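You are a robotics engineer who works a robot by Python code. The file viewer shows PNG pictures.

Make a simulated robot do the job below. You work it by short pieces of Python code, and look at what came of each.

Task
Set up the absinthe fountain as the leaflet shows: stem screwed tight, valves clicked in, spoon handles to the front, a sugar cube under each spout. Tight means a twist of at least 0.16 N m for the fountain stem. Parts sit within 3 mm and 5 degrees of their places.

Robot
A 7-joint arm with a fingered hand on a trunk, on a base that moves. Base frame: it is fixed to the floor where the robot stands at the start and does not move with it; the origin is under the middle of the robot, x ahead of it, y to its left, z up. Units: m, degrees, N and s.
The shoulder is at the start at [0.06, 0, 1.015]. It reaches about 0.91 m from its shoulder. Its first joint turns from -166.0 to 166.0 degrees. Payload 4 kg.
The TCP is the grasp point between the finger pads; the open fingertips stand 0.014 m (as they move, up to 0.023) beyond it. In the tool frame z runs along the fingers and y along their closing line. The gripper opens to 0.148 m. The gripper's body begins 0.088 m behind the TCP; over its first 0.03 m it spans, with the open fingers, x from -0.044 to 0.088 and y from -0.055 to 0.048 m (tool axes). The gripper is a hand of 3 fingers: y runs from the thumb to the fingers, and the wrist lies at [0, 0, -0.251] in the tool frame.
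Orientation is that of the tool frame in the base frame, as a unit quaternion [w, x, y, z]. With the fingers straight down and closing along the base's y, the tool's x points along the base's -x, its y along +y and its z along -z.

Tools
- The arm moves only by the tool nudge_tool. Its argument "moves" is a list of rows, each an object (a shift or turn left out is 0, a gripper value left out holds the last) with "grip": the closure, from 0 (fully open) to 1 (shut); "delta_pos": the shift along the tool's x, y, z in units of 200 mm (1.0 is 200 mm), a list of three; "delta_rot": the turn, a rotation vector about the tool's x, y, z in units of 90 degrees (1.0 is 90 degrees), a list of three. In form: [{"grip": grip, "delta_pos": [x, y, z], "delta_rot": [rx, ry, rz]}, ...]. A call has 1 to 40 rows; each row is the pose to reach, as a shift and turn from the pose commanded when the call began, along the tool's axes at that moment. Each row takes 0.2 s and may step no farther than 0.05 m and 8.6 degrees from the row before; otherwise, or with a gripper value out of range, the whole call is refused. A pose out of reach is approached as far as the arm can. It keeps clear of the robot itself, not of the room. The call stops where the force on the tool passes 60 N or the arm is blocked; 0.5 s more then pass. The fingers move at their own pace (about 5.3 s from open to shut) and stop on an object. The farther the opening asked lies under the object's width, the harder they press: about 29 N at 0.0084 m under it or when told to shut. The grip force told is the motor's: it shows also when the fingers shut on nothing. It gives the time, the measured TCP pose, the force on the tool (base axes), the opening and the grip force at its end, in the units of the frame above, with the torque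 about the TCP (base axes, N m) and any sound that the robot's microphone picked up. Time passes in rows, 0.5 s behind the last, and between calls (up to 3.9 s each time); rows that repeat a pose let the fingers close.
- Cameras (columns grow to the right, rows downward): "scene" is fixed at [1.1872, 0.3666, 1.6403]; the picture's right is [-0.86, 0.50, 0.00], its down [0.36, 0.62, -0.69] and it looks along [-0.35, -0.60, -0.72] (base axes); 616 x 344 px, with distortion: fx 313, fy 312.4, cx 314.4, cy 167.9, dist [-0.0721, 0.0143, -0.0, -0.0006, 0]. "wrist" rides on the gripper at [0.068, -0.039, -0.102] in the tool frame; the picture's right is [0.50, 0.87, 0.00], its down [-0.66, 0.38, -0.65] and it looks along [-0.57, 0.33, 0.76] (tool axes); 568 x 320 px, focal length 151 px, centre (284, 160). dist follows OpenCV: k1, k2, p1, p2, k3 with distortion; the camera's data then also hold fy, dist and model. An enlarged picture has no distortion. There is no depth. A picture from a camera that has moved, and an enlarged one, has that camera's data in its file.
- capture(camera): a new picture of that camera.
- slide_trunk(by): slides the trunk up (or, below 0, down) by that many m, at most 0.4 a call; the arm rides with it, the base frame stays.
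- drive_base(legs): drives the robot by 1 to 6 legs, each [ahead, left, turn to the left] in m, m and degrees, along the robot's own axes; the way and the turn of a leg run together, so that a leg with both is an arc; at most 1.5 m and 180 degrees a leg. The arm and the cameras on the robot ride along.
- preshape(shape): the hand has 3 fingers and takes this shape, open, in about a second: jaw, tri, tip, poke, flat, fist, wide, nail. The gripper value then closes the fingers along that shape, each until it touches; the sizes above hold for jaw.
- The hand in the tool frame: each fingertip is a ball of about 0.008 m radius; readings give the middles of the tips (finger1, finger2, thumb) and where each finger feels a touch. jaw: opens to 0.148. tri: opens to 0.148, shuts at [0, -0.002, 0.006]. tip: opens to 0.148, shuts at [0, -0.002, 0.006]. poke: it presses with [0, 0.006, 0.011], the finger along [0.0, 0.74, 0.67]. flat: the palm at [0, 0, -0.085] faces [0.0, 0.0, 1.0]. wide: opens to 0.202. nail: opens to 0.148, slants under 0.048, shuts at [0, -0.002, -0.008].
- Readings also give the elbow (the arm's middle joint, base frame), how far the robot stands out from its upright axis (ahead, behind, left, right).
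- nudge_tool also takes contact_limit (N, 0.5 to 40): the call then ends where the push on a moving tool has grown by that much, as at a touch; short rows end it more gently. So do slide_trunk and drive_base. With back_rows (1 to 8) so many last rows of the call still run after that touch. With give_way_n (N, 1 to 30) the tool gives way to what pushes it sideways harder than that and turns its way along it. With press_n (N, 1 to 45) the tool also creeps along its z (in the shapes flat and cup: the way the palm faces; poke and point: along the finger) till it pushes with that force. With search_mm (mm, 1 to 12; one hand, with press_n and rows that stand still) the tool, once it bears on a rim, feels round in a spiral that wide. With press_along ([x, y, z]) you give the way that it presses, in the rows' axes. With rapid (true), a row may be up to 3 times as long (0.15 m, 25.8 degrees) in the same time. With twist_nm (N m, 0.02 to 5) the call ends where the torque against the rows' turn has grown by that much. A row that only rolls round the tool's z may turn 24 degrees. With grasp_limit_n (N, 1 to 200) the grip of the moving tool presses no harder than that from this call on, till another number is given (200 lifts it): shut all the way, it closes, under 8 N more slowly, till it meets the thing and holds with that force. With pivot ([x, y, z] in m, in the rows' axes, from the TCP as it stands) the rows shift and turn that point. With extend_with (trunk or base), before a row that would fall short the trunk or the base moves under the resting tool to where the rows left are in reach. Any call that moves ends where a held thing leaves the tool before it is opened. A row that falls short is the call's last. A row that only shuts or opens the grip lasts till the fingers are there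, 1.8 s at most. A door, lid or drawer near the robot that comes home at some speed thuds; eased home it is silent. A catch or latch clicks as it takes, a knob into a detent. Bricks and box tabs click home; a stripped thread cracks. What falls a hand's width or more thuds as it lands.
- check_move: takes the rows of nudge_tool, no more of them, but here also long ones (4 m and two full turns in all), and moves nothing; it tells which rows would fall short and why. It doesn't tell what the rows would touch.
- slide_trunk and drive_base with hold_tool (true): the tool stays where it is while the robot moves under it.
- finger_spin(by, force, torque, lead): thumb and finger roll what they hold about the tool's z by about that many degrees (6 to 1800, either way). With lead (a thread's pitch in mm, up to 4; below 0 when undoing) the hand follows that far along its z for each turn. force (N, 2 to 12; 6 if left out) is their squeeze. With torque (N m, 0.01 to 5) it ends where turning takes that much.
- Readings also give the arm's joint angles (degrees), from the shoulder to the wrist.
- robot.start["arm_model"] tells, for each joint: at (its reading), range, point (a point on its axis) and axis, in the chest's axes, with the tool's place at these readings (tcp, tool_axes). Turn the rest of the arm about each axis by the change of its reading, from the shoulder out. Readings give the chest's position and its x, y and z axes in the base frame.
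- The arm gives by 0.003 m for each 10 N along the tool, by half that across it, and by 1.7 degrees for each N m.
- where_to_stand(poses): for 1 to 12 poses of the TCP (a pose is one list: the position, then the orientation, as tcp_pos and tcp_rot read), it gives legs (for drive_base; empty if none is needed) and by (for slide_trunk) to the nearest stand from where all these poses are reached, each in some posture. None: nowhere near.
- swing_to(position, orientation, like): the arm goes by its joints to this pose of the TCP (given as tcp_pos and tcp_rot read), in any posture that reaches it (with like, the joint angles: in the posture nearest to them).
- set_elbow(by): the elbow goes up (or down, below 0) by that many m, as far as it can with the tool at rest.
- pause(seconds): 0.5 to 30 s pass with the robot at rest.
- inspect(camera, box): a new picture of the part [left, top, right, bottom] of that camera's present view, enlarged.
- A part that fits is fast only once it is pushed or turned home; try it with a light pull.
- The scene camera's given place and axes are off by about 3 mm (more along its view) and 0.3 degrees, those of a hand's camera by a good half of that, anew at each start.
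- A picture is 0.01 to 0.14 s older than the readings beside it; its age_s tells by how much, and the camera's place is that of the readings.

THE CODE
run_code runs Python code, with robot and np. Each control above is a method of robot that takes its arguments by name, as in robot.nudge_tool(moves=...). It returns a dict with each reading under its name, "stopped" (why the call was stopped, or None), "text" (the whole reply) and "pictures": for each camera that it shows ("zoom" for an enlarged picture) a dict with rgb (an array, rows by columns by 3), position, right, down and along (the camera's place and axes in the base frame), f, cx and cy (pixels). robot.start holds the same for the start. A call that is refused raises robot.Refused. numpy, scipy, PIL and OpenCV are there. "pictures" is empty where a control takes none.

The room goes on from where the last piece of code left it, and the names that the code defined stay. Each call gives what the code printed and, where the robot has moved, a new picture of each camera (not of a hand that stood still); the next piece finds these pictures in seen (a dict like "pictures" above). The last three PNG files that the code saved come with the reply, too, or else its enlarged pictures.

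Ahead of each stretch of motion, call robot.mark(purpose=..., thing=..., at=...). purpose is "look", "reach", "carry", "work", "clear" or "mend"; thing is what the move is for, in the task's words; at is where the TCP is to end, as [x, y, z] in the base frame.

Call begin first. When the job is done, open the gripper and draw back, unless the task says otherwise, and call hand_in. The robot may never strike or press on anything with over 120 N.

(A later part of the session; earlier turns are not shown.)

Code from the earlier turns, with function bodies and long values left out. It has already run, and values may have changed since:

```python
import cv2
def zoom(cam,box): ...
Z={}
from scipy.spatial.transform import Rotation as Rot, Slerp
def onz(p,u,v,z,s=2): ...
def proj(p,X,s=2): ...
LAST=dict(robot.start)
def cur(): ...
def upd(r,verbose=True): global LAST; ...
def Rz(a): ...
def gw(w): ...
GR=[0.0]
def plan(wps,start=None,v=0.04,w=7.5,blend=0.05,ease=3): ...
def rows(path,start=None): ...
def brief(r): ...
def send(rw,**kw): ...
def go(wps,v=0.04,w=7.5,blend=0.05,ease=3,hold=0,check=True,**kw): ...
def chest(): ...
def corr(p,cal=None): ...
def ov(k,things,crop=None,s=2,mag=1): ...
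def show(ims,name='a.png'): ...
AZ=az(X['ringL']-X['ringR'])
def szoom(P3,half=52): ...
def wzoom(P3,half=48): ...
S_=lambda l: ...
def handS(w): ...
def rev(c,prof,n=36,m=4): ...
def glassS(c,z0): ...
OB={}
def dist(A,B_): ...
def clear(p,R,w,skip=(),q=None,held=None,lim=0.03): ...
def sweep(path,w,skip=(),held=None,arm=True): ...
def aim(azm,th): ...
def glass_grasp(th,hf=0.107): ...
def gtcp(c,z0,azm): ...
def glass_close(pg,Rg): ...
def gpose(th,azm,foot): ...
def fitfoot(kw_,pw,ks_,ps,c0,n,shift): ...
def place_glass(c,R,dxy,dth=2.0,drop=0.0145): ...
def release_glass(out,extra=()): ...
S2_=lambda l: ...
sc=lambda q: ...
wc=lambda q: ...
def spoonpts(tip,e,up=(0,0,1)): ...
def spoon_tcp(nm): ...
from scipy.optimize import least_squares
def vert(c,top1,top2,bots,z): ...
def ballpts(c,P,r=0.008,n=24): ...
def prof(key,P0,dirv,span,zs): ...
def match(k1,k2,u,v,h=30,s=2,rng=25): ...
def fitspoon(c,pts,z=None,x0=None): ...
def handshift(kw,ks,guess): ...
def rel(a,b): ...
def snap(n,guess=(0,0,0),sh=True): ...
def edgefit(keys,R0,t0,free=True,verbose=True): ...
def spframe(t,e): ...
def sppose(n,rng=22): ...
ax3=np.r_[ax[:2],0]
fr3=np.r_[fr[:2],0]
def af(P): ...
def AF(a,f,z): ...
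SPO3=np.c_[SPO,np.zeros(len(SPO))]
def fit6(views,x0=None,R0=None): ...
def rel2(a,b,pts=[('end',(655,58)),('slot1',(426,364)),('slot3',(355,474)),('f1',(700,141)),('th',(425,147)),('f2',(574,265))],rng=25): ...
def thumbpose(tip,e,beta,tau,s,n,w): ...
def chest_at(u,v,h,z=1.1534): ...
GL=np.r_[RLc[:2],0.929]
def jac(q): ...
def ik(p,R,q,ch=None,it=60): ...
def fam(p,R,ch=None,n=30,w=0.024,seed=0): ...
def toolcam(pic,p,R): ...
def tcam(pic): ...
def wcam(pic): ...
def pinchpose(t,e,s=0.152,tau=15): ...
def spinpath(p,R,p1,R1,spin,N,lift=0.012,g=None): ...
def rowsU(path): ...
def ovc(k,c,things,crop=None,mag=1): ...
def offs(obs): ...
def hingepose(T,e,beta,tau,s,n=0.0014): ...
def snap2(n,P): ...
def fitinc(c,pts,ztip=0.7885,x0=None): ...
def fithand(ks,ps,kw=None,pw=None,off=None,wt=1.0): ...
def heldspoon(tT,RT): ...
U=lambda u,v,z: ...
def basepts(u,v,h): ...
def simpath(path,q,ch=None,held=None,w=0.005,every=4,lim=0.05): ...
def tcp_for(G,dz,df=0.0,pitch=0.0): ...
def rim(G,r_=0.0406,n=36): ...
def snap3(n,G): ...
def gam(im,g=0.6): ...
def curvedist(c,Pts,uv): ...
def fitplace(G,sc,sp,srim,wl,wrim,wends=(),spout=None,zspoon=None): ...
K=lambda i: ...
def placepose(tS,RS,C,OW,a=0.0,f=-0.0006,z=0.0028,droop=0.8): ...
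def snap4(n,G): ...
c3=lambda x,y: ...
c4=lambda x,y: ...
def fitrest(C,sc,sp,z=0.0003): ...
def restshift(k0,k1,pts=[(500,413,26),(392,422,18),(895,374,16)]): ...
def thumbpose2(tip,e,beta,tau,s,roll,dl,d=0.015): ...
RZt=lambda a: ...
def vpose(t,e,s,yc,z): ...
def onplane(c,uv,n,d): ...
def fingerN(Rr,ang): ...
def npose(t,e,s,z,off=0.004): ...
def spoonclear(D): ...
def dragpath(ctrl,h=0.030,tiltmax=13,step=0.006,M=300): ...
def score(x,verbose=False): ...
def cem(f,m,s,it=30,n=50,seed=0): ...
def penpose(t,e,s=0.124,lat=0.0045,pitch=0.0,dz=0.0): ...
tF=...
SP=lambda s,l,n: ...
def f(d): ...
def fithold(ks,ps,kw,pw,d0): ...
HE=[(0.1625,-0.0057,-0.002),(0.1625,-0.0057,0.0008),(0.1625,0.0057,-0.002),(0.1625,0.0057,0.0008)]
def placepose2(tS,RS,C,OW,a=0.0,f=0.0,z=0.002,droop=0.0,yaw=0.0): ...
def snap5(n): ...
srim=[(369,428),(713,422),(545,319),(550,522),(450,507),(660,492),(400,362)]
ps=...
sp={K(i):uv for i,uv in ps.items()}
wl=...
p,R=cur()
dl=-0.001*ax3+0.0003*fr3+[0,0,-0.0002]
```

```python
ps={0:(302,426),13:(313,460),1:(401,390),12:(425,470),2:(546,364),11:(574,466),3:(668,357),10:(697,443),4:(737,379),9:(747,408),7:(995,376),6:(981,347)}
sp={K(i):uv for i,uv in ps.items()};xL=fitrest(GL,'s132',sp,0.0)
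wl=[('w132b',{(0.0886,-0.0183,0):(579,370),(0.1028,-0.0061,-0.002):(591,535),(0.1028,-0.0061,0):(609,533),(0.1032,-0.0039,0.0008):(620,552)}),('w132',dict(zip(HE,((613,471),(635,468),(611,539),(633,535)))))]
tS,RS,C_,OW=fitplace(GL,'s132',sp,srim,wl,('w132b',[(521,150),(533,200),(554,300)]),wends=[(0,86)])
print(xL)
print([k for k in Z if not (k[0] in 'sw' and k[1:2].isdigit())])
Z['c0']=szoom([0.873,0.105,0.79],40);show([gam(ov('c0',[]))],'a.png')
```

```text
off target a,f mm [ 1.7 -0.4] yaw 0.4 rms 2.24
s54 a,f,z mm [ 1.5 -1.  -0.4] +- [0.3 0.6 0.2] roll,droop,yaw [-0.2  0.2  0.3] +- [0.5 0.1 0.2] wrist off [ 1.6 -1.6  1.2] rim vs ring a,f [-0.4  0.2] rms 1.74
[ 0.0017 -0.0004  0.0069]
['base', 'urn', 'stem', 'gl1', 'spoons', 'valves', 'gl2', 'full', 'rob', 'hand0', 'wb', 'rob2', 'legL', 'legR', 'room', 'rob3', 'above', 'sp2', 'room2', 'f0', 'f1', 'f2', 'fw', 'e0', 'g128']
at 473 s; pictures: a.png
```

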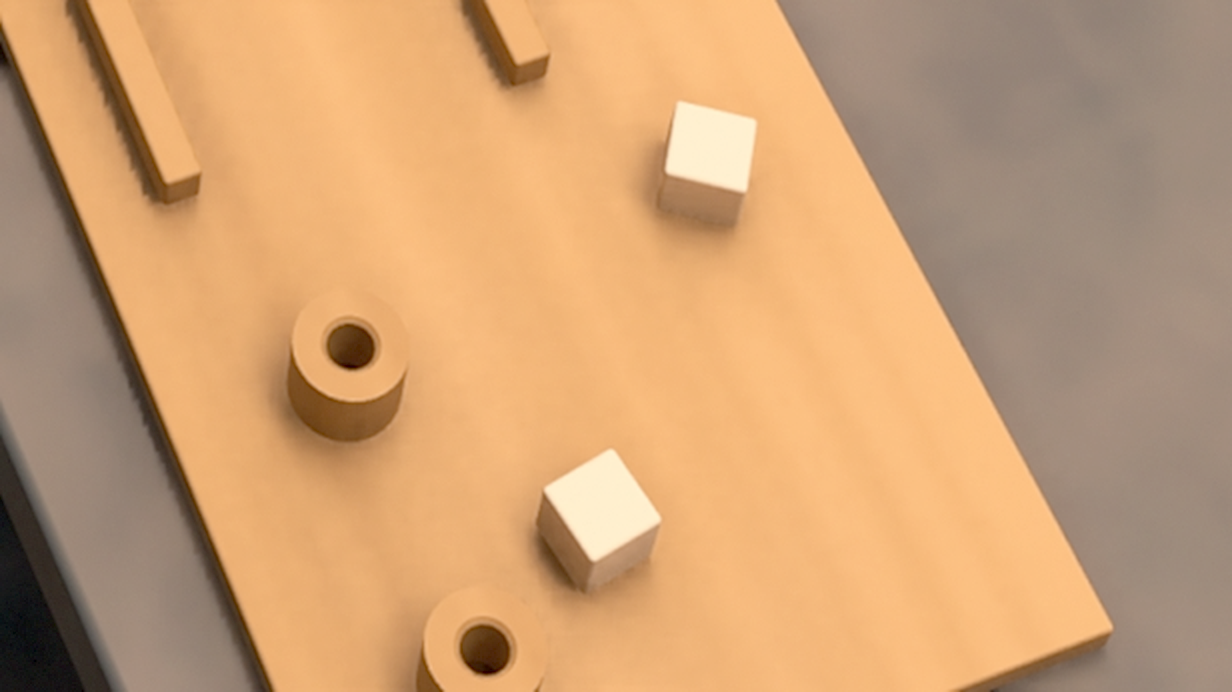

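```python
Z['p0']=zoom('wrist',[310,92,404,145]);cwp=wcam(Z['p0']);cwp=dict(cwp,position=cwp['position']-OW)
im=gam(ov('p0',[]))
for P in OB['pipeL']:
    u,v=proj(cwp,P[:3]);cv2.circle(im,(int(u),int(v)),int(P[3]*cwp['f']*2/((P[:3]-cwp['position'])@cwp['along'])),(0,255,255),1)
show([im],'a.png');show([gam(ov('p0',[]))],'b.png')
print(np.c_[af(OB['pipeL'][:,:3]),OB['pipeL'][:,2:]].round(4))
def cubepts(x,z0=0.7865):
    s,h=x[3]/2,x[4];B=np.array([[s,s],[-s,s],[-s,-s],[s,-s]])@Rz(x[2]).as_matrix()[:2,:2].T+x[:2];return np.r_[np.c_[B,[z0+h]*4],np.c_[B,[z0]*4]]
def fitcube(c,uvs,x0,z0=0.7865,fix=None):
    def f(x):
        Q=proj(c,cubepts(np.r_[x,fix] if fix else x,z0));return np.concatenate([Q[k*4:k*4+4][np.argmin(np.linalg.norm(Q[k*4:k*4+4]-uv,axis=1))]-uv for k,uv in uvs])
    r_=least_squares(f,x0[:3] if fix else x0,x_scale=[.001,.001,1,.001,.001][:3 if fix else 5]);print(r_.x.round(4),'rms',np.sqrt((r_.fun**2).mean()).round(2));return r_.x
c=corr(Z['c0'])
P=onz(c,710,146,0.801);cu1=fitcube(c,[(0,(678,100)),(0,(757,119)),(0,(747,194)),(0,(663,173)),(1,(657,207)),(1,(737,227))],[P[0],P[1],43,0.016,0.015])
P=onz(c,602,505,0.801);cu2=fitcube(c,[(0,(611,448)),(0,(662,521)),(0,(593,563)),(0,(542,489)),(1,(536,520)),(1,(585,592)),(1,(652,553))],[P[0],P[1],-3,0.016,0.015])
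show([gam(ov('c0',[cubepts(cu1)],(630,80,790,250),mag=4)),gam(ov('c0',[cubepts(cu2)],(520,435,680,605),mag=4))],'c.png')
for uv in ((351,343),(485,647)): print(onz(c,*uv,0.804))
```

```text
[[-0.0004  0.0003  1.029   0.005 ]
 [ 0.0066  0.0003  1.029   0.005 ]
 [ 0.0135  0.0003  1.029   0.005 ]
 [ 0.0205  0.0003  1.029   0.005 ]
 [ 0.0274  0.0003  1.029   0.005 ]
 [ 0.0344  0.0003  1.029   0.005 ]
 [ 0.0413  0.0003  1.029   0.005 ]
 [ 0.0482  0.0003  1.029   0.005 ]
 [ 0.0552  0.0003  1.029   0.005 ]
 [ 0.0621  0.0003  1.029   0.005 ]
 [ 0.0691  0.0003  1.029   0.005 ]
 [ 0.076   0.0003  1.029   0.005 ]
 [ 0.083   0.0003  1.029   0.005 ]
 [ 0.0899  0.0003  1.029   0.005 ]
 [ 0.0969  0.0003  1.029   0.005 ]
 [ 0.1038  0.0003  1.029   0.005 ]
 [ 0.1108  0.0003  1.029   0.005 ]
 [ 0.1177  0.0003  1.029   0.005 ]
 [ 0.1247  0.0003  1.029   0.005 ]
 [ 0.1316  0.0003  1.029   0.005 ]
 [ 0.1346  0.0003  1.026   0.0055]
 [ 0.1346  0.0003  1.0236  0.0055]
 [ 0.1346  0.0003  1.0212  0.0055]
 [ 0.1346  0.0003  1.0188  0.0055]
 [ 0.1346  0.0003  1.0164  0.0055]
 [ 0.1346  0.0003  1.014   0.0055]
 [ 0.0996  0.0003  1.024   0.0115]
 [ 0.0996  0.0003  1.0336  0.0115]
 [ 0.0996  0.0003  1.0432  0.0115]
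 [ 0.0996  0.0003  1.0528  0.0115]
 [ 0.0996  0.0003  1.0624  0.0115]
 [ 0.0996  0.0003  1.072   0.0115]]
[ 0.8378  0.0816 44.5798  0.0159  0.0141] rms 0.75
[ 0.8983  0.1282 -0.5634  0.0156  0.0139] rms 0.72
[0.9221 0.0805 0.804 ]
[0.9331 0.1396 0.804 ]
at 473 s; pictures: a.png, b.png, c.png
```

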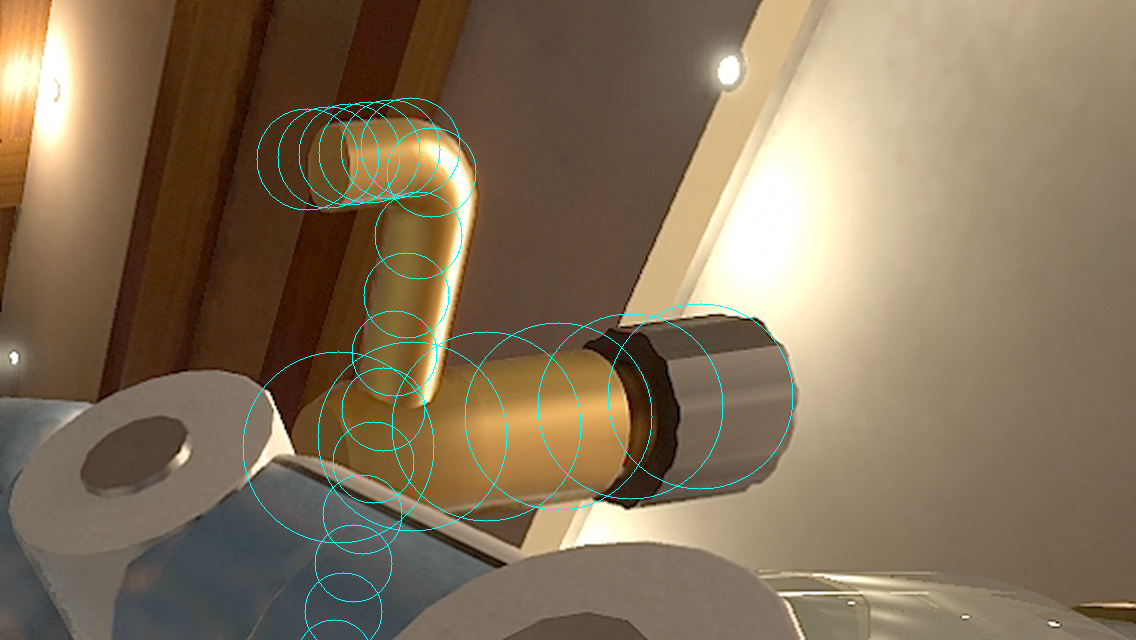

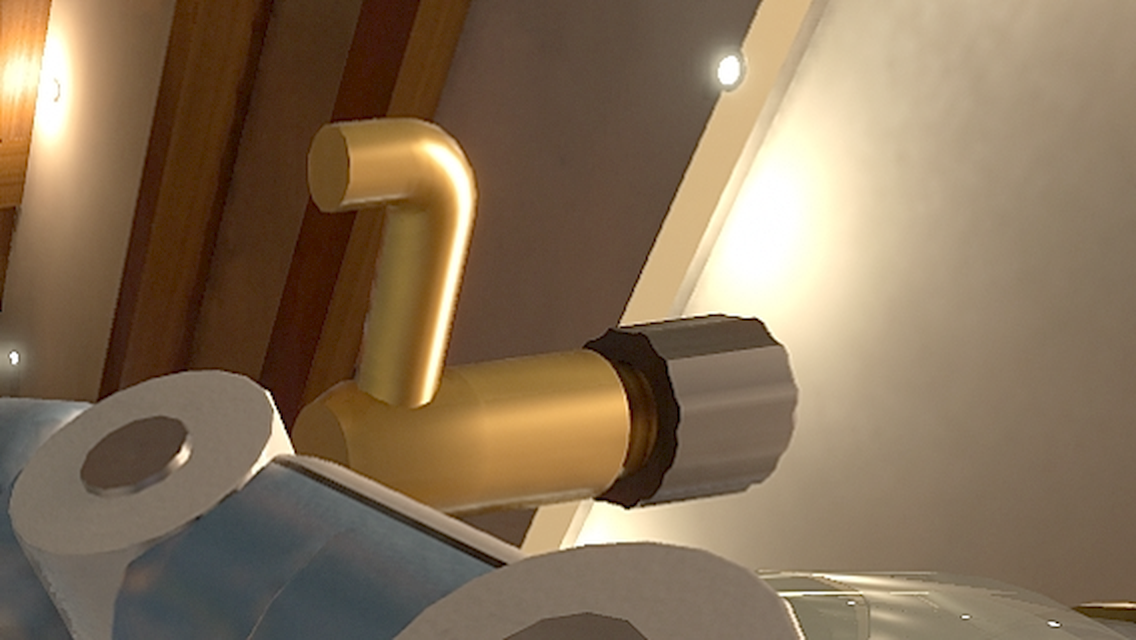

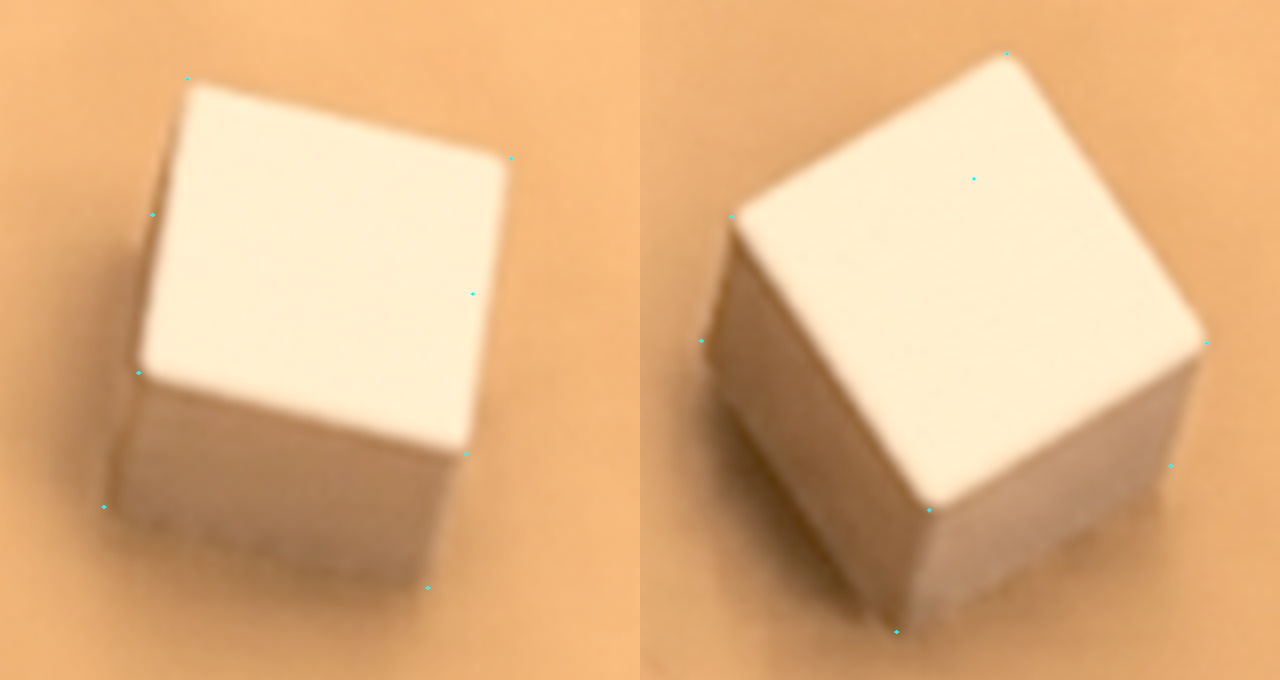

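```python
OB['pipeL'][20:26,2]=np.linspace(1.027,1.02,6)
def cubepose(C,azy,th,h,yc=0.008):
    """C: middle of the cube's lower face; tips' plane h above it; hand leans by th, fingers on the side azy"""
    R_=aim(azy,th);return np.asarray(C)-R_.apply([0,yc,0.006+h]),R_
for th in (12,14,16,18):
    C_=GL+[0,0,0.002+0.008*np.sin(np.radians(th))+0.001];pp,RR=cubepose(C_,AZ+180,th,0.012);print(th,clear(pp,RR,0.022,lim=0.02),clear(pp,RR,0.036,lim=0.02))
p,R=cur();q=np.array(LAST['joint angles']);cp,cR=chest();chT=(np.r_[cp[:2],1.1517],cR)
pa=p+0.07*fr3-0.025*ax3;_,Rl=penpose(tF,fr3,pitch=-8)
path=plan([(pa,R,None),(pa+0.02*fr3-0.01*ax3+[0,0,0.05],Rl,None)],v=0.01,blend=0.012);q=simpath(path,q,w=0.03,lim=0.05)
p1=path[-1][0]+[0,0,0.118]
for azy in (-45.4,-135.4):
    pK,RK=cubepose([cu1[0],cu1[1],0.7865],azy,0,0.012);sl=Slerp([0,1],Rot.concatenate([Rl,RK]))
    wps=[(U(0.21,0.42,1.20),sl(0.25),None),(U(0.36,0.66,1.15),sl(0.6),None),(pK+[0,0,0.14],RK,None),(pK+[0,0,0.03],RK,None)]
    path2=plan(wps,start=(p1,Rl),v=0.035,blend=0.1);print(len(path2));q2=simpath(path2,q,chT,w=0.034,lim=0.07,every=3)
    pp,RR=cubepose(GL+[0,0,0.005],AZ+180,15,0.012)
    path3=plan([(pK+[0,0,0.1],RK,None),(U(0.40,0.62,0.98),RR,None),(pp+0.08*ax3+[0,0,0.02],RR,None),(pp,RR,None)],start=(pK,RK),v=0.03,blend=0.08);simpath(path3,q2,chT,w=0.022,lim=0.05,every=6)
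```

```text
12 {'f1-pipeL': 18.7, 'f2-pipeL': 19.4, 'th-gL': 8.4, 'body-pipeL': 6.5} {'f1-pipeL': 19.3, 'f1-gL': 18.0, 'f2-gL': 18.0, 'th-gL': 3.8, 'body-pipeL': 6.5}
14 {'f1-pipeL': 19.5, 'th-gL': 7.5, 'body-pipeL': 8.2} {'f1-gL': 18.2, 'f2-gL': 18.2, 'th-gL': 2.9, 'body-pipeL': 8.2}
16 {'th-gL': 6.6, 'body-pipeL': 9.5} {'f1-gL': 18.5, 'f2-gL': 18.5, 'th-gL': 2.0, 'body-pipeL': 9.5}
18 {'th-gL': 5.8, 'body-pipeL': 10.5} {'f1-gL': 18.8, 'f2-gL': 18.8, 'th-gL': 1.1, 'body-pipeL': 10.5}
0 [ 127.   68.   39.  106.   93.   66. -141.] 0.0
4 [ 131.   67.   37.  107.   90.   68. -139.] 0.1
8 [ 134.   64.   35.  108.   87.   69. -135.] 0.0
12 [ 136.   46.   34.  115.   88.   60. -126.] 0.0
14 [ 136.   42.   34.  116.   88.   57. -123.] 0.1
{'f1-gL': (33.6, 0), 'f2-gL': (26.1, 0), 'th-gL': (20.0, 0), 'cam-leaflet': (22.7, 1)}
29
0 [ 135.   39.   35.  117.   88.   56. -121.] 0.0
3 [132.  16.  38. 121.  82.  49. -98.] 0.1
6 [125.   2.  42. 124.  73.  41. -76.] 0.0
9 [118.  -5.  52. 125.  58.  32. -49.] 0.1
12 [117.   3.  74. 120.  11.  26.   7.] 0.2
15 [ 79.  15.  56. 115. -26.  34.  51.] 0.1
18 [ 56.  27.  48. 107. -37.  43.  69.] 0.0
21 [ 40.  42.  44.  93. -40.  53.  76.] 0.0
24 [ 29.  56.  42.  78. -39.  61.  76.] 0.0
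27 [ 25.  66.  38.  74. -43.  54.  79.] 0.0
28 [ 25.  67.  37.  74. -44.  53.  79.] 0.1
{}
0 [ 24.  69.  36.  73. -45.  52.  80.] 0.0
6 [ 33.  53.  37.  83. -40.  57.  87.] 0.0
12 [ 43.  44.  28.  90. -37.  56. 102.] 0.0
18 [ 55.  43.  21.  86. -35.  57. 103.] 0.0
24 [ 70.  51.  20.  74. -36.  56.  84.] 0.0
26 [ 72.  54.  20.  69. -36.  56.  81.] 0.2
{'f1-gL': (18.2, 24), 'f2-gL': (18.2, 24), 'th-gL': (5.6, 25), 'f1-pipeL': (20.1, 26), 'f2-pipeL': (20.8, 26), 'body-pipeL': (9.0, 26)}
29
0 [ 136.   39.   35.  118.   90.   56. -122.] 0.0
3 [135.  11.  43. 130. 102.  42. -97.] 0.0
6 [128.  -9.  50. 133.  97.  29. -61.] 0.1
9 [130. -22.  67. 130.  69.  22.  -5.] 0.0
12 [137. -44.  78. 120.  59.  41.  33.] 0.0
15 [139. -55.  85. 111.  58.  55.  56.] 0.0
18 [141. -62.  92. 101.  59.  65.  75.] 0.0
21 [145. -68. 100.  87.  63.  74.  93.] 0.0
24 [151. -73. 108.  74.  69.  79. 107.] 0.0
27 [152. -82. 113.  71.  74.  72. 109.] 0.0
28 [152. -83. 113.  70.  74.  71. 109.] 0.1
{}
0 [153. -84. 115.  69.  75.  69. 109.] 0.1
6 [154. -74. 108.  78.  66.  76.  96.] 0.0
12 [164. -70. 105.  86.  59.  73.  68.] 0.0
13 [164. -82.  90.  86.  72.  84.  58.] 1.0
14 [164. -83.  87.  87.  75.  84.  51.] 29.4
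15 [164. -83.  87.  89.  75.  81.  44.] 55.1
16 [164. -82.  87.  91.  75.  78.  38.] 78.6
17 [164. -80.  88.  93.  75.  74.  34.] 98.1
18 [164. -79.  89.  98.  75.  70.  30.] 95.1
19 [164. -78.  89. 100.  76.  67.  25.] 118.2
20 [164. -77.  88.  98.  80.  66.  18.] 192.6
21 [164. -77.  87.  98.  82.  66.  12.] 238.2
22 [164. -77.  86.  99.  85.  66.   7.] 269.9
23 [164. -78.  85. 100.  88.  66.   1.] 310.3
24 [164. -80.  84. 100.  91.  66.  -4.] 342.5
25 [164. -81.  84. 101.  92.  66.  -7.] 362.5
26 [164. -81.  84. 101.  93.  66.  -9.] 372.4
{'f1-gL': (18.2, 24), 'f2-gL': (18.2, 24), 'th-gL': (5.6, 25), 'f1-pipeL': (20.1, 26), 'f2-pipeL': (20.8, 26), 'body-pipeL': (9.0, 26)}
at 473 s; pictures: none, as the robot has not moved
```

```python
robot.mark(purpose='clear',thing='spoon',at=[float(x) for x in p1])
r=go([(pa,R,gw(0.028)),(pa+0.02*fr3-0.01*ax3+[0,0,0.05],Rl,gw(0.034))],v=0.01,blend=0.012)
if not r['stopped']:
    r=robot.slide_trunk(by=0.118);upd(r,False);brief(r)
Z['s133']=szoom(GL+0.02*fr3+[0,0,0.01],36)
d=np.abs(Z['s133']['rgb'].astype(int)-Z['s132']['rgb'].astype(int)).clip(0,80).astype(np.uint8)*3;show([gam(Z['s133']['rgb']),d],'a.png')
p,R=cur();q=np.array(LAST['joint angles'])
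pK,RK=cubepose([cu1[0],cu1[1],0.7865],-45.4,0,0.012);sl=Slerp([0,1],Rot.concatenate([R,RK]))
for wps in ([(U(0.27,0.47,1.14),sl(0.5),None),(U(0.42,0.68,1.08),sl(0.85),None),(pK+[0,0,0.12],RK,None),(pK+[0,0,0.035],RK,None)],):
    path2=plan(wps,v=0.035,w=6,blend=0.1);print(len(path2));q2=simpath(path2,q,w=0.034,lim=0.09,every=3)
    print(robot.check_move(moves=rows(path2))['text'])
```

```text
{'time_s': 476.9, 'tcp_pos': [0.4637, -0.4911, 0.9797], 'force': [0.0, -0.5, -0.7], 'torque': [0.0, 0.02, 0.0], 'grip_width': 0.0326, 'grip_force': 0.1, 'joint angles': [135.0, 41.1, 33.0, 115.6, 87.8, 58.2, -122.8]} STOP: None
  z axis [ 0.9322 -0.3326 -0.143 ] yaw -114.32 chest z 1.0336
   fingertips: [[0.0223, 0.0131, 0.0054], [-0.0221, 0.0126, 0.0057], [0.0001, -0.0256, 0.0059]]
   joints allow a turn about the tool's z of: [290.0, -50.0]
   stops so far: 1
{'time_s': 478.9, 'tcp_pos': [0.4618, -0.4903, 1.0989], 'force': [-0.9, 0.6, -0.7], 'torque': [0.03, 0.01, 0.0], 'grip_width': 0.0326, 'grip_force': 0.1, 'joint angles': [135.7, 41.6, 33.9, 115.6, 87.4, 57.7, -123.0]} STOP: None
  z axis [ 0.9322 -0.3326 -0.143 ] yaw -114.32 chest z 1.1511
   fingertips: [[0.0223, 0.0131, 0.0054], [-0.0221, 0.0126, 0.0057], [0.0001, -0.0256, 0.0059]]
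   stops so far: 1
29
0 [ 135.   39.   34.  117.   88.   56. -122.] 0.0
3 [ 128.   23.   36.  122.   85.   43. -107.] 0.1
6 [114.  12.  35. 119.  59.  32. -68.] 0.0
9 [ 92.  10.  31. 114.  24.  30. -22.] 0.1
12 [ 69.  16.  25. 106.  -2.  38.  14.] 0.1
15 [ 51.  26.  23.  95. -13.  50.  34.] 0.0
18 [ 39.  32.  22.  92. -17.  50.  47.] 0.0
21 [ 28.  40.  21.  88. -19.  51.  57.] 0.0
24 [ 19.  50.  20.  79. -19.  54.  64.] 0.0
27 [ 15.  60.  18.  74. -21.  49.  67.] 0.0
28 [ 14.  61.  18.  74. -22.  48.  67.] 0.1
{'th-leaflet': (61.8, 6)}
every row is in reach
fingertips at the last pose, as now bent (base frame): [[0.859, 0.093, 0.836], [0.828, 0.062, 0.835], [0.817, 0.105, 0.836]]
at 479 s; pictures: scene, wrist, a.png
```

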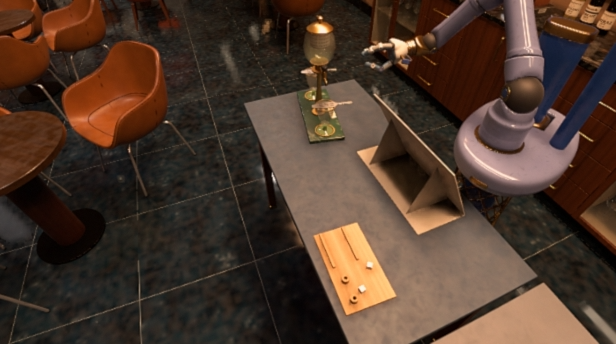

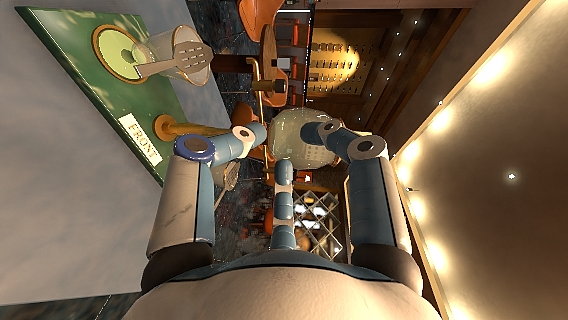

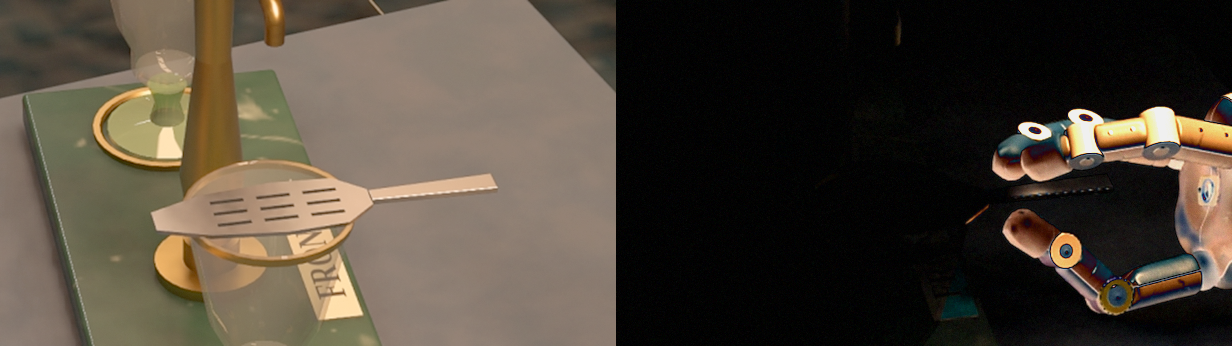

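```python
Z['w133']=wzoom(GL+0.01*fr3,56)
RsL=spframe(None,fr3)*Rot.from_euler('z',xL[2]);tL=GL+xL[0]*ax3+xL[1]*fr3-RsL.apply([0.0546,0,-0.002])
show([gam(ov('w133',[rim(GL),tL+RsL.apply(SPO3)]))],'c.png')
robot.mark(purpose='reach',thing='sugar cube',at=[float(x) for x in pK])
r=go([(U(0.27,0.47,1.14),sl(0.5),gw(0.036)),(U(0.42,0.68,1.08),sl(0.85),None),(pK+[0,0,0.12],RK,None),(pK+[0,0,0.028],RK,None)],v=0.035,w=6,blend=0.1,ease=4)
Z['s134']=szoom(pK+[0,0,0.01],40);Z['w134']=zoom('wrist',[224,110,364,189])
show([gam(ov('s134',[cubepts(cu1)]))],'a.png');show([ov('w134',[])],'b.png')
```

```text
{'time_s': 485.2, 'tcp_pos': [0.835, 0.0883, 0.8336], 'force': [0.4, 0.3, 0.3], 'torque': [-0.01, -0.01, -0.02], 'grip_width': 0.0341, 'grip_force': 0.1, 'joint angles': [13.5, 62.0, 17.0, 73.3, -20.5, 47.5, 66.7]} STOP: None
  z axis [ 0.0019  0.0008 -1.    ] yaw -135.84 chest z 1.1499
   fingertips: [[0.0234, 0.0127, 0.0058], [-0.0232, 0.0131, 0.0062], [0.0001, -0.0253, 0.0055]]
   joints allow a turn about the tool's z of: [150.0, -260.0]
   stops so far: 1
at 485 s; pictures: scene, wrist, c.png, a.png, b.png
```

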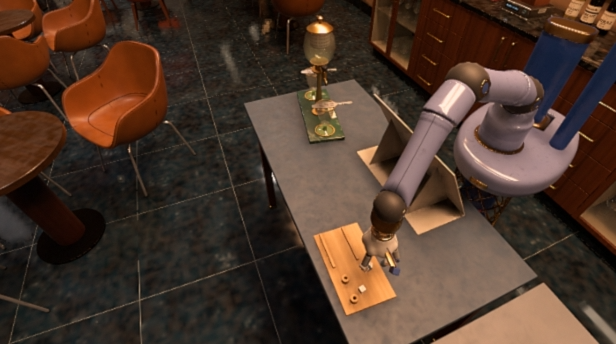

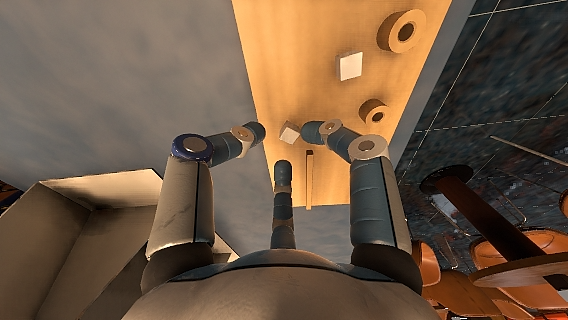

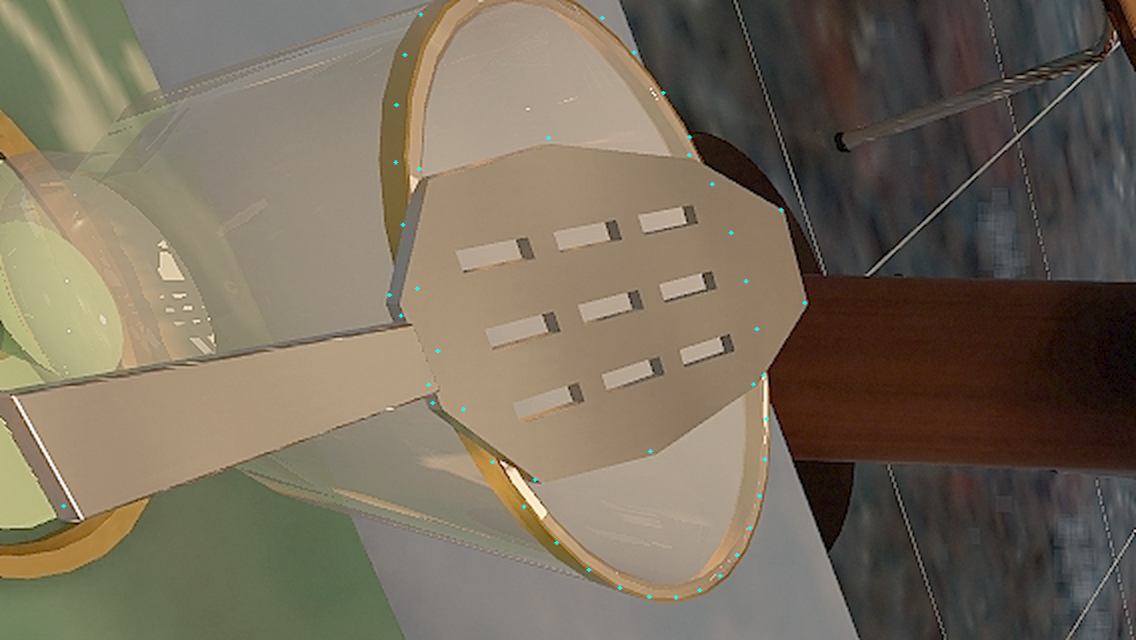

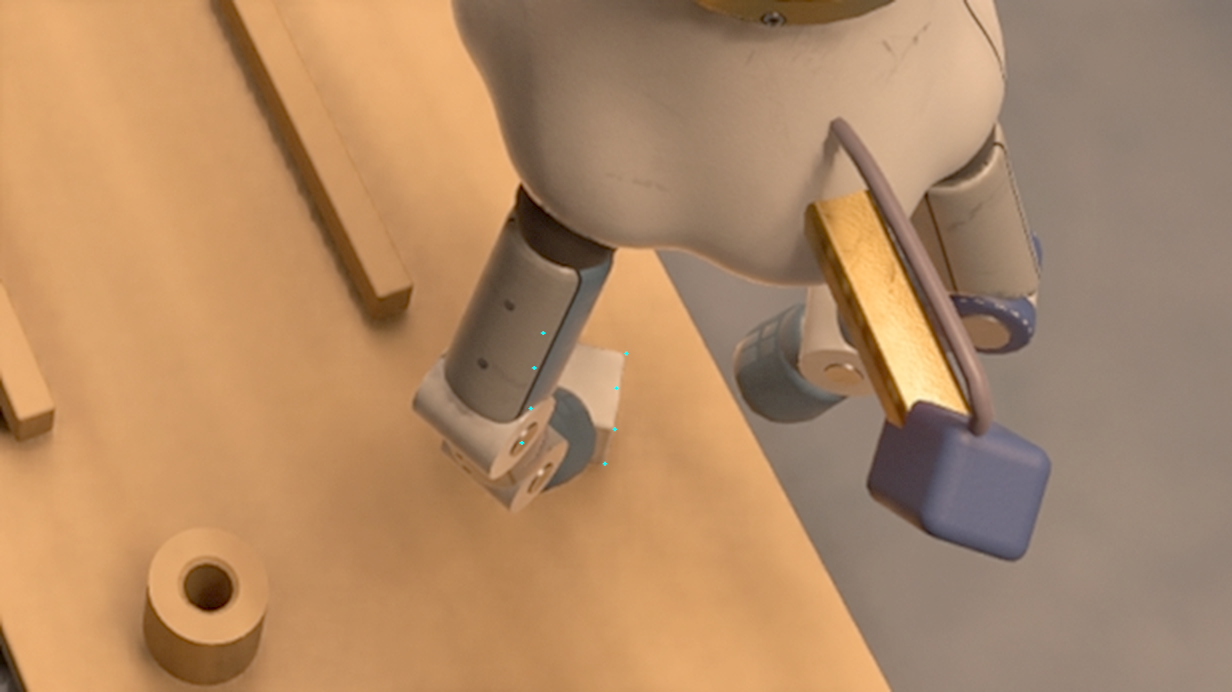

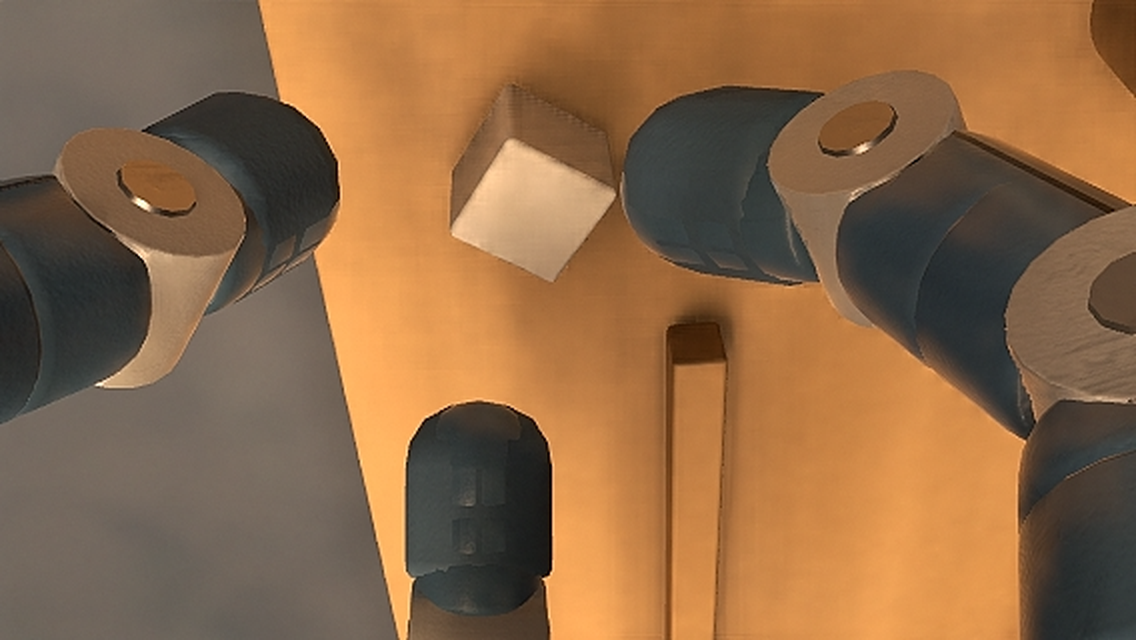

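```python
c=corr(Z['w133'])
rp=[(406,150),(418,62),(445,12),(600,20),(660,92),(690,140),(769,400),(760,500),(735,562),(675,599),(600,574),(545,525),(503,472)]
spn={13:(783,211),0:(807,304),11:(553,145),2:(654,455),10:(427,178),3:(541,484),9:(400,304),4:(441,407),6:(80,518),7:(13,396)}
def f(x):
    C=GL+x[:3];rr=rim(C,x[6],180);rr=np.r_[rr,rr[:1]];Rs_=spframe(None,fr3)*Rot.from_euler('z',x[5]);t=C+x[3]*ax3+x[4]*fr3-Rs_.apply([0.0546,0,-0.002])
    return np.concatenate([[curvedist(c,rr,np.array(uv)) for uv in rp]]+[proj(c,t+Rs_.apply(SPO3[i]))-uv for i,uv in spn.items()])
r_=least_squares(f,np.r_[np.zeros(6),0.0406],x_scale=0.001,loss='soft_l1');print((r_.x*1000).round(1),np.sqrt((r_.fun**2).mean()))
Z['w134b']=zoom('wrist',[303,40,397,93]);show([ov('w134b',[])],'a.png')
```

```text
[ 1.5 -1.7 -0.8  1.9 -0.3 14.3 40.2] 1.0371179826555628
at 485 s; pictures: a.png
```

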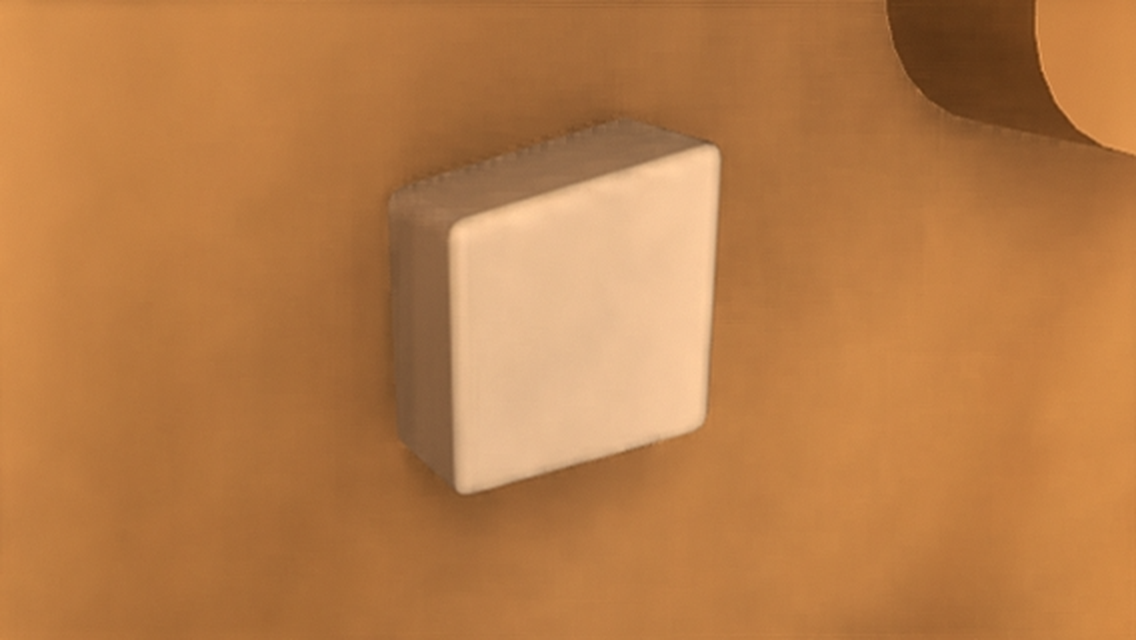

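```python
sc1=[(0,(678,100)),(0,(757,119)),(0,(747,194)),(0,(663,173)),(1,(657,209)),(1,(737,229))]
sc2=[(0,(611,447)),(0,(662,521)),(0,(593,563)),(0,(542,489)),(1,(536,522)),(1,(585,596)),(1,(651,557))]
w1=[(0,(510,137)),(0,(618,191)),(0,(553,283)),(0,(449,234)),(1,(511,81)),(1,(609,134)),(1,(451,174))]
w2=[(0,(451,222)),(0,(722,140)),(0,(706,426)),(0,(456,497)),(1,(389,192)),(1,(626,117)),(1,(399,441))]
cs=corr(Z['c0']);cwa=wcam(Z['w134']);cwb=wcam(Z['w134b'])
def cres(c,P,uvs):
    Q=proj(c,P);return np.concatenate([Q[k*4:k*4+4][np.argmin(np.linalg.norm(Q[k*4:k*4+4]-uv,axis=1))]-uv for k,uv in uvs])
def f(x):
    A=cubepts(np.r_[x[:3],x[6:8]]);B=cubepts(np.r_[x[3:6],x[6:8]]);return np.r_[cres(cs,A,sc1),cres(cs,B,sc2),cres(cwa,A+x[8:],w1),0.5*cres(cwb,B+x[8:],w2)]
r_=least_squares(f,np.r_[cu1[:3],cu2[:3],0.016,0.015,0,0,0],x_scale=[.001,.001,1]*2+[.001]*5);x=r_.x;print(x.round(4),np.sqrt((r_.fun**2).mean()))
cu1=np.r_[x[:3],x[6:8]];cu2=np.r_[x[3:6],x[6:8]];dK=x[8:]
p,R=cur();print('cube bottom in tool',R.inv().apply(np.r_[cu1[:2],0.7865]+dK-p))
```

```text
[ 0.8382  0.0819 44.8303  0.8987  0.1286 -0.5796  0.0157  0.0151  0.0013 -0.0005  0.0025] 0.9900028227160683
cube bottom in tool [-0.0016  0.008   0.0446]
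at 485 s; pictures: none, as the robot has not moved
```

```python
print('rail end in tool',[R.inv().apply(onz(cwa,*uv,0.798)-p).round(4) for uv in ((672,364),(724,361))])
pK,RK=cubepose(np.r_[cu1[:2],0.7865]+dK,cu1[2]-90,0,0.0115,0.0075)
r=go([(pK+[0,0,0.008],RK,gw(0.031)),(pK,RK,None)],v=0.006,ease=3,grasp_limit_n=3)
Z['s135']=szoom(pK+[0,0,0.01],30);Z['w135']=zoom('wrist',[234,125,344,187])
show([gam(ov('s135',[cubepts(cu1)]))],'a.png');show([gam(ov('w135',[]))],'b.png');print(cur()[0]-pK)
```

```text
rail end in tool [array([-0.0165,  0.0413,  0.0356]), array([-0.0122,  0.0475,  0.0356])]
{'time_s': 487.0, 'tcp_pos': [0.8345, 0.0846, 0.8076], 'force': [-0.1, 0.0, 0.1], 'torque': [-0.01, 0.0, -0.02], 'grip_width': 0.0303, 'grip_force': 0.1, 'joint angles': [13.4, 65.0, 16.3, 72.4, -21.0, 45.3, 65.7]} STOP: None
  z axis [ 0.0018  0.0008 -1.    ] yaw -134.82 chest z 1.1499
   fingertips: [[0.0202, 0.0122, 0.0058], [-0.0196, 0.012, 0.0063], [-0.0002, -0.0234, 0.0061]]
   joints allow a turn about the tool's z of: [150.0, -260.0]
   stops so far: 1
[ 0.0003 -0.0022  0.0011]
at 487 s; pictures: scene, wrist, a.png, b.png
```

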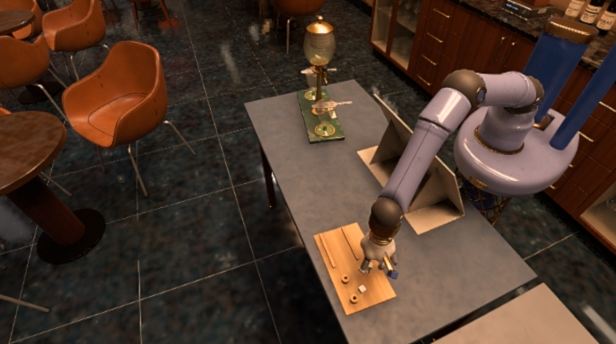

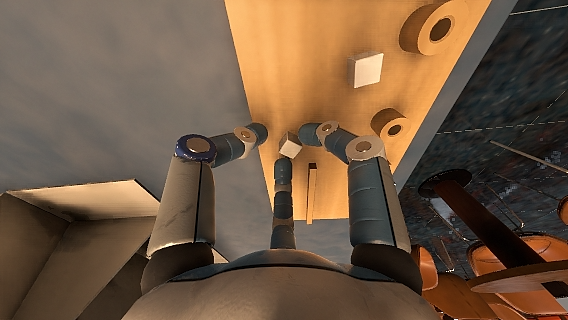

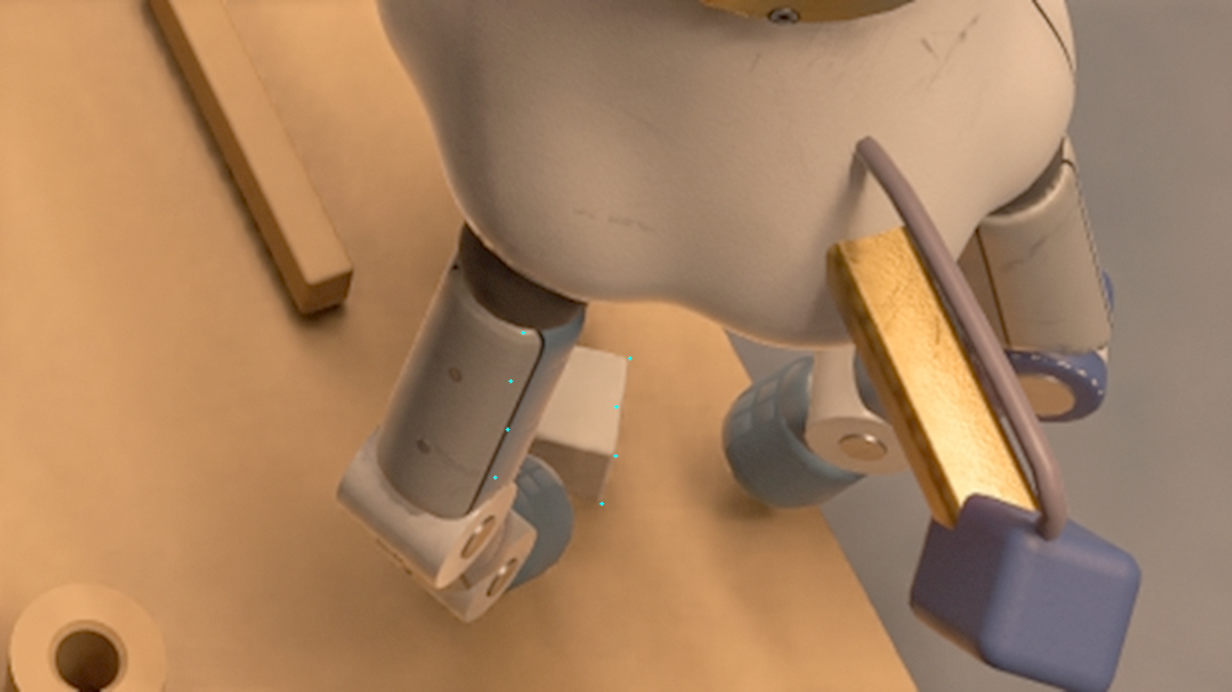

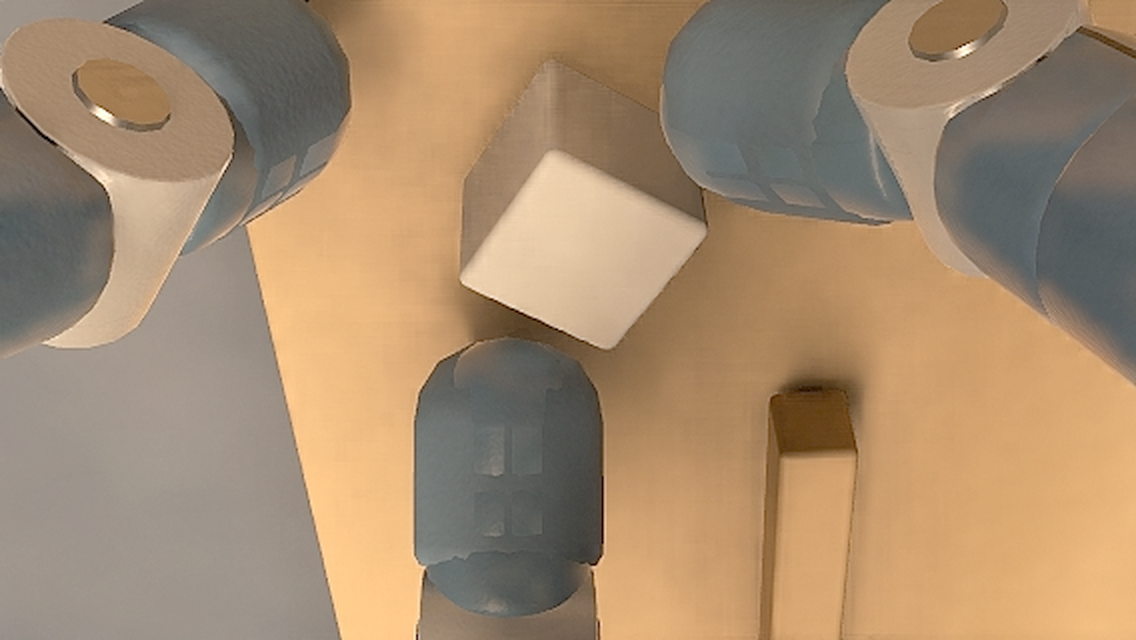

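```python
CB=cubepts([0,0,0,0.0157,0.0151],0)*[1,1,-1]   # cube in tool-like axes, origin at the middle of its lower face
def cubeinhand(k,uvs,x0=(0,0.0075,0.018),wz=0.0,wt=200.0):
    tc=tcam(Z[k])
    f=lambda x:np.r_[cres(tc,x[:3]+Rot.from_rotvec(x[3:]).apply(CB),uvs),wt*x[3:5],wz*(x[2]-x0[2])]
    r_=least_squares(f,np.r_[x0,0,0,0],x_scale=[.001]*3+[.01]*3);x=r_.x;print('bottom centre mm',(x[:3]*1000).round(1),'rot',np.degrees(x[3:]).round(1),'rms',np.sqrt((r_.fun**2).mean()).round(2));return x[:3],Rot.from_rotvec(x[3:])
uv=[(0,(552,146)),(0,(710,229)),(0,(610,352)),(0,(458,281)),(1,(552,56)),(1,(462,178))]
cubeinhand('w135',uv,wt=2000);cubeinhand('w135',uv,(0,0.0075,0.0186),3000,2000)
Z['w135b']=zoom('wrist',[315,42,409,95]);show([ov('w135b',[])],'a.png')
p,R=cur();print(proj(corr(Z['s135']),p+R.apply(LAST['fingertips'])-dK))
```

```text
bottom centre mm [ 0.8  6.7 17.9] rot [-0.   0.   0.9] rms 1.38
bottom centre mm [ 0.6  6.9 18.3] rot [-0.  -0.   0.9] rms 1.43
[[505.2326 508.8843]
 [543.5839 265.8177]
 [768.0403 440.3396]]
at 487 s; pictures: a.png
```

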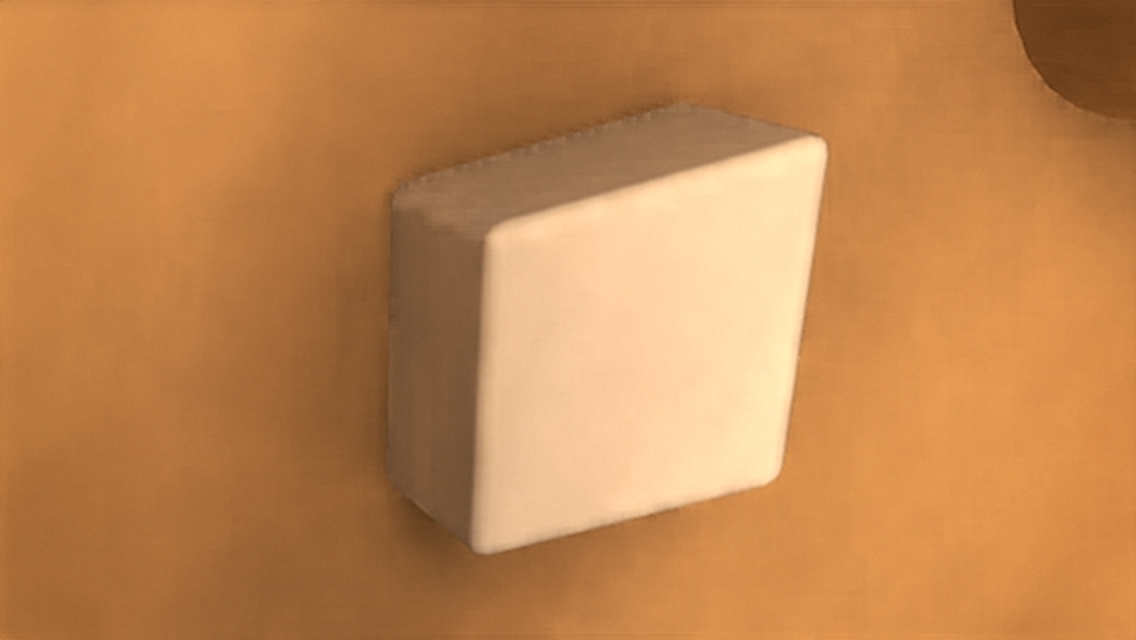

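```python
dl=[0.0006/0.2,-0.0006/0.2,0.0008/0.2]
r=send([dict(grip=GR[0],delta_pos=dl)]+[dict(grip=1.0,delta_pos=dl)]*5,grasp_limit_n=3)
Z['s136']=szoom(pK+[0,0,0.01],30);Z['w136']=zoom('wrist',[234,125,344,187])
show([gam(ov('s136',[cubepts(cu1)]))],'a.png');show([gam(ov('w136',[]))],'b.png')
```

```text
{'time_s': 489.3, 'tcp_pos': [0.8336, 0.0868, 0.8072], 'force': [-0.3, -0.2, 0.2], 'torque': [-0.02, 0.02, 0.01], 'grip_width': 0.0084, 'grip_force': 2.9, 'joint angles': [13.3, 65.2, 16.3, 72.4, -21.0, 45.2, 65.7]} STOP: None
  z axis [ 0.0018  0.0008 -1.    ] yaw -134.82 chest z 1.1499
   mean force: [-0.05, 0.06, -0.09]
   fingertips: [[0.0151, 0.0071, 0.0067], [-0.014, 0.0059, 0.0054], [-0.0001, -0.007, 0.0046]]
   touch: [[0.0086, 0.0071, 0.0056], [-0.0071, 0.0072, 0.0056], [-0.0002, 0.0006, 0.0045]]
   joints allow a turn about the tool's z of: [150.0, -260.0]
   stops so far: 1
at 489 s; pictures: scene, wrist, a.png, b.png
```

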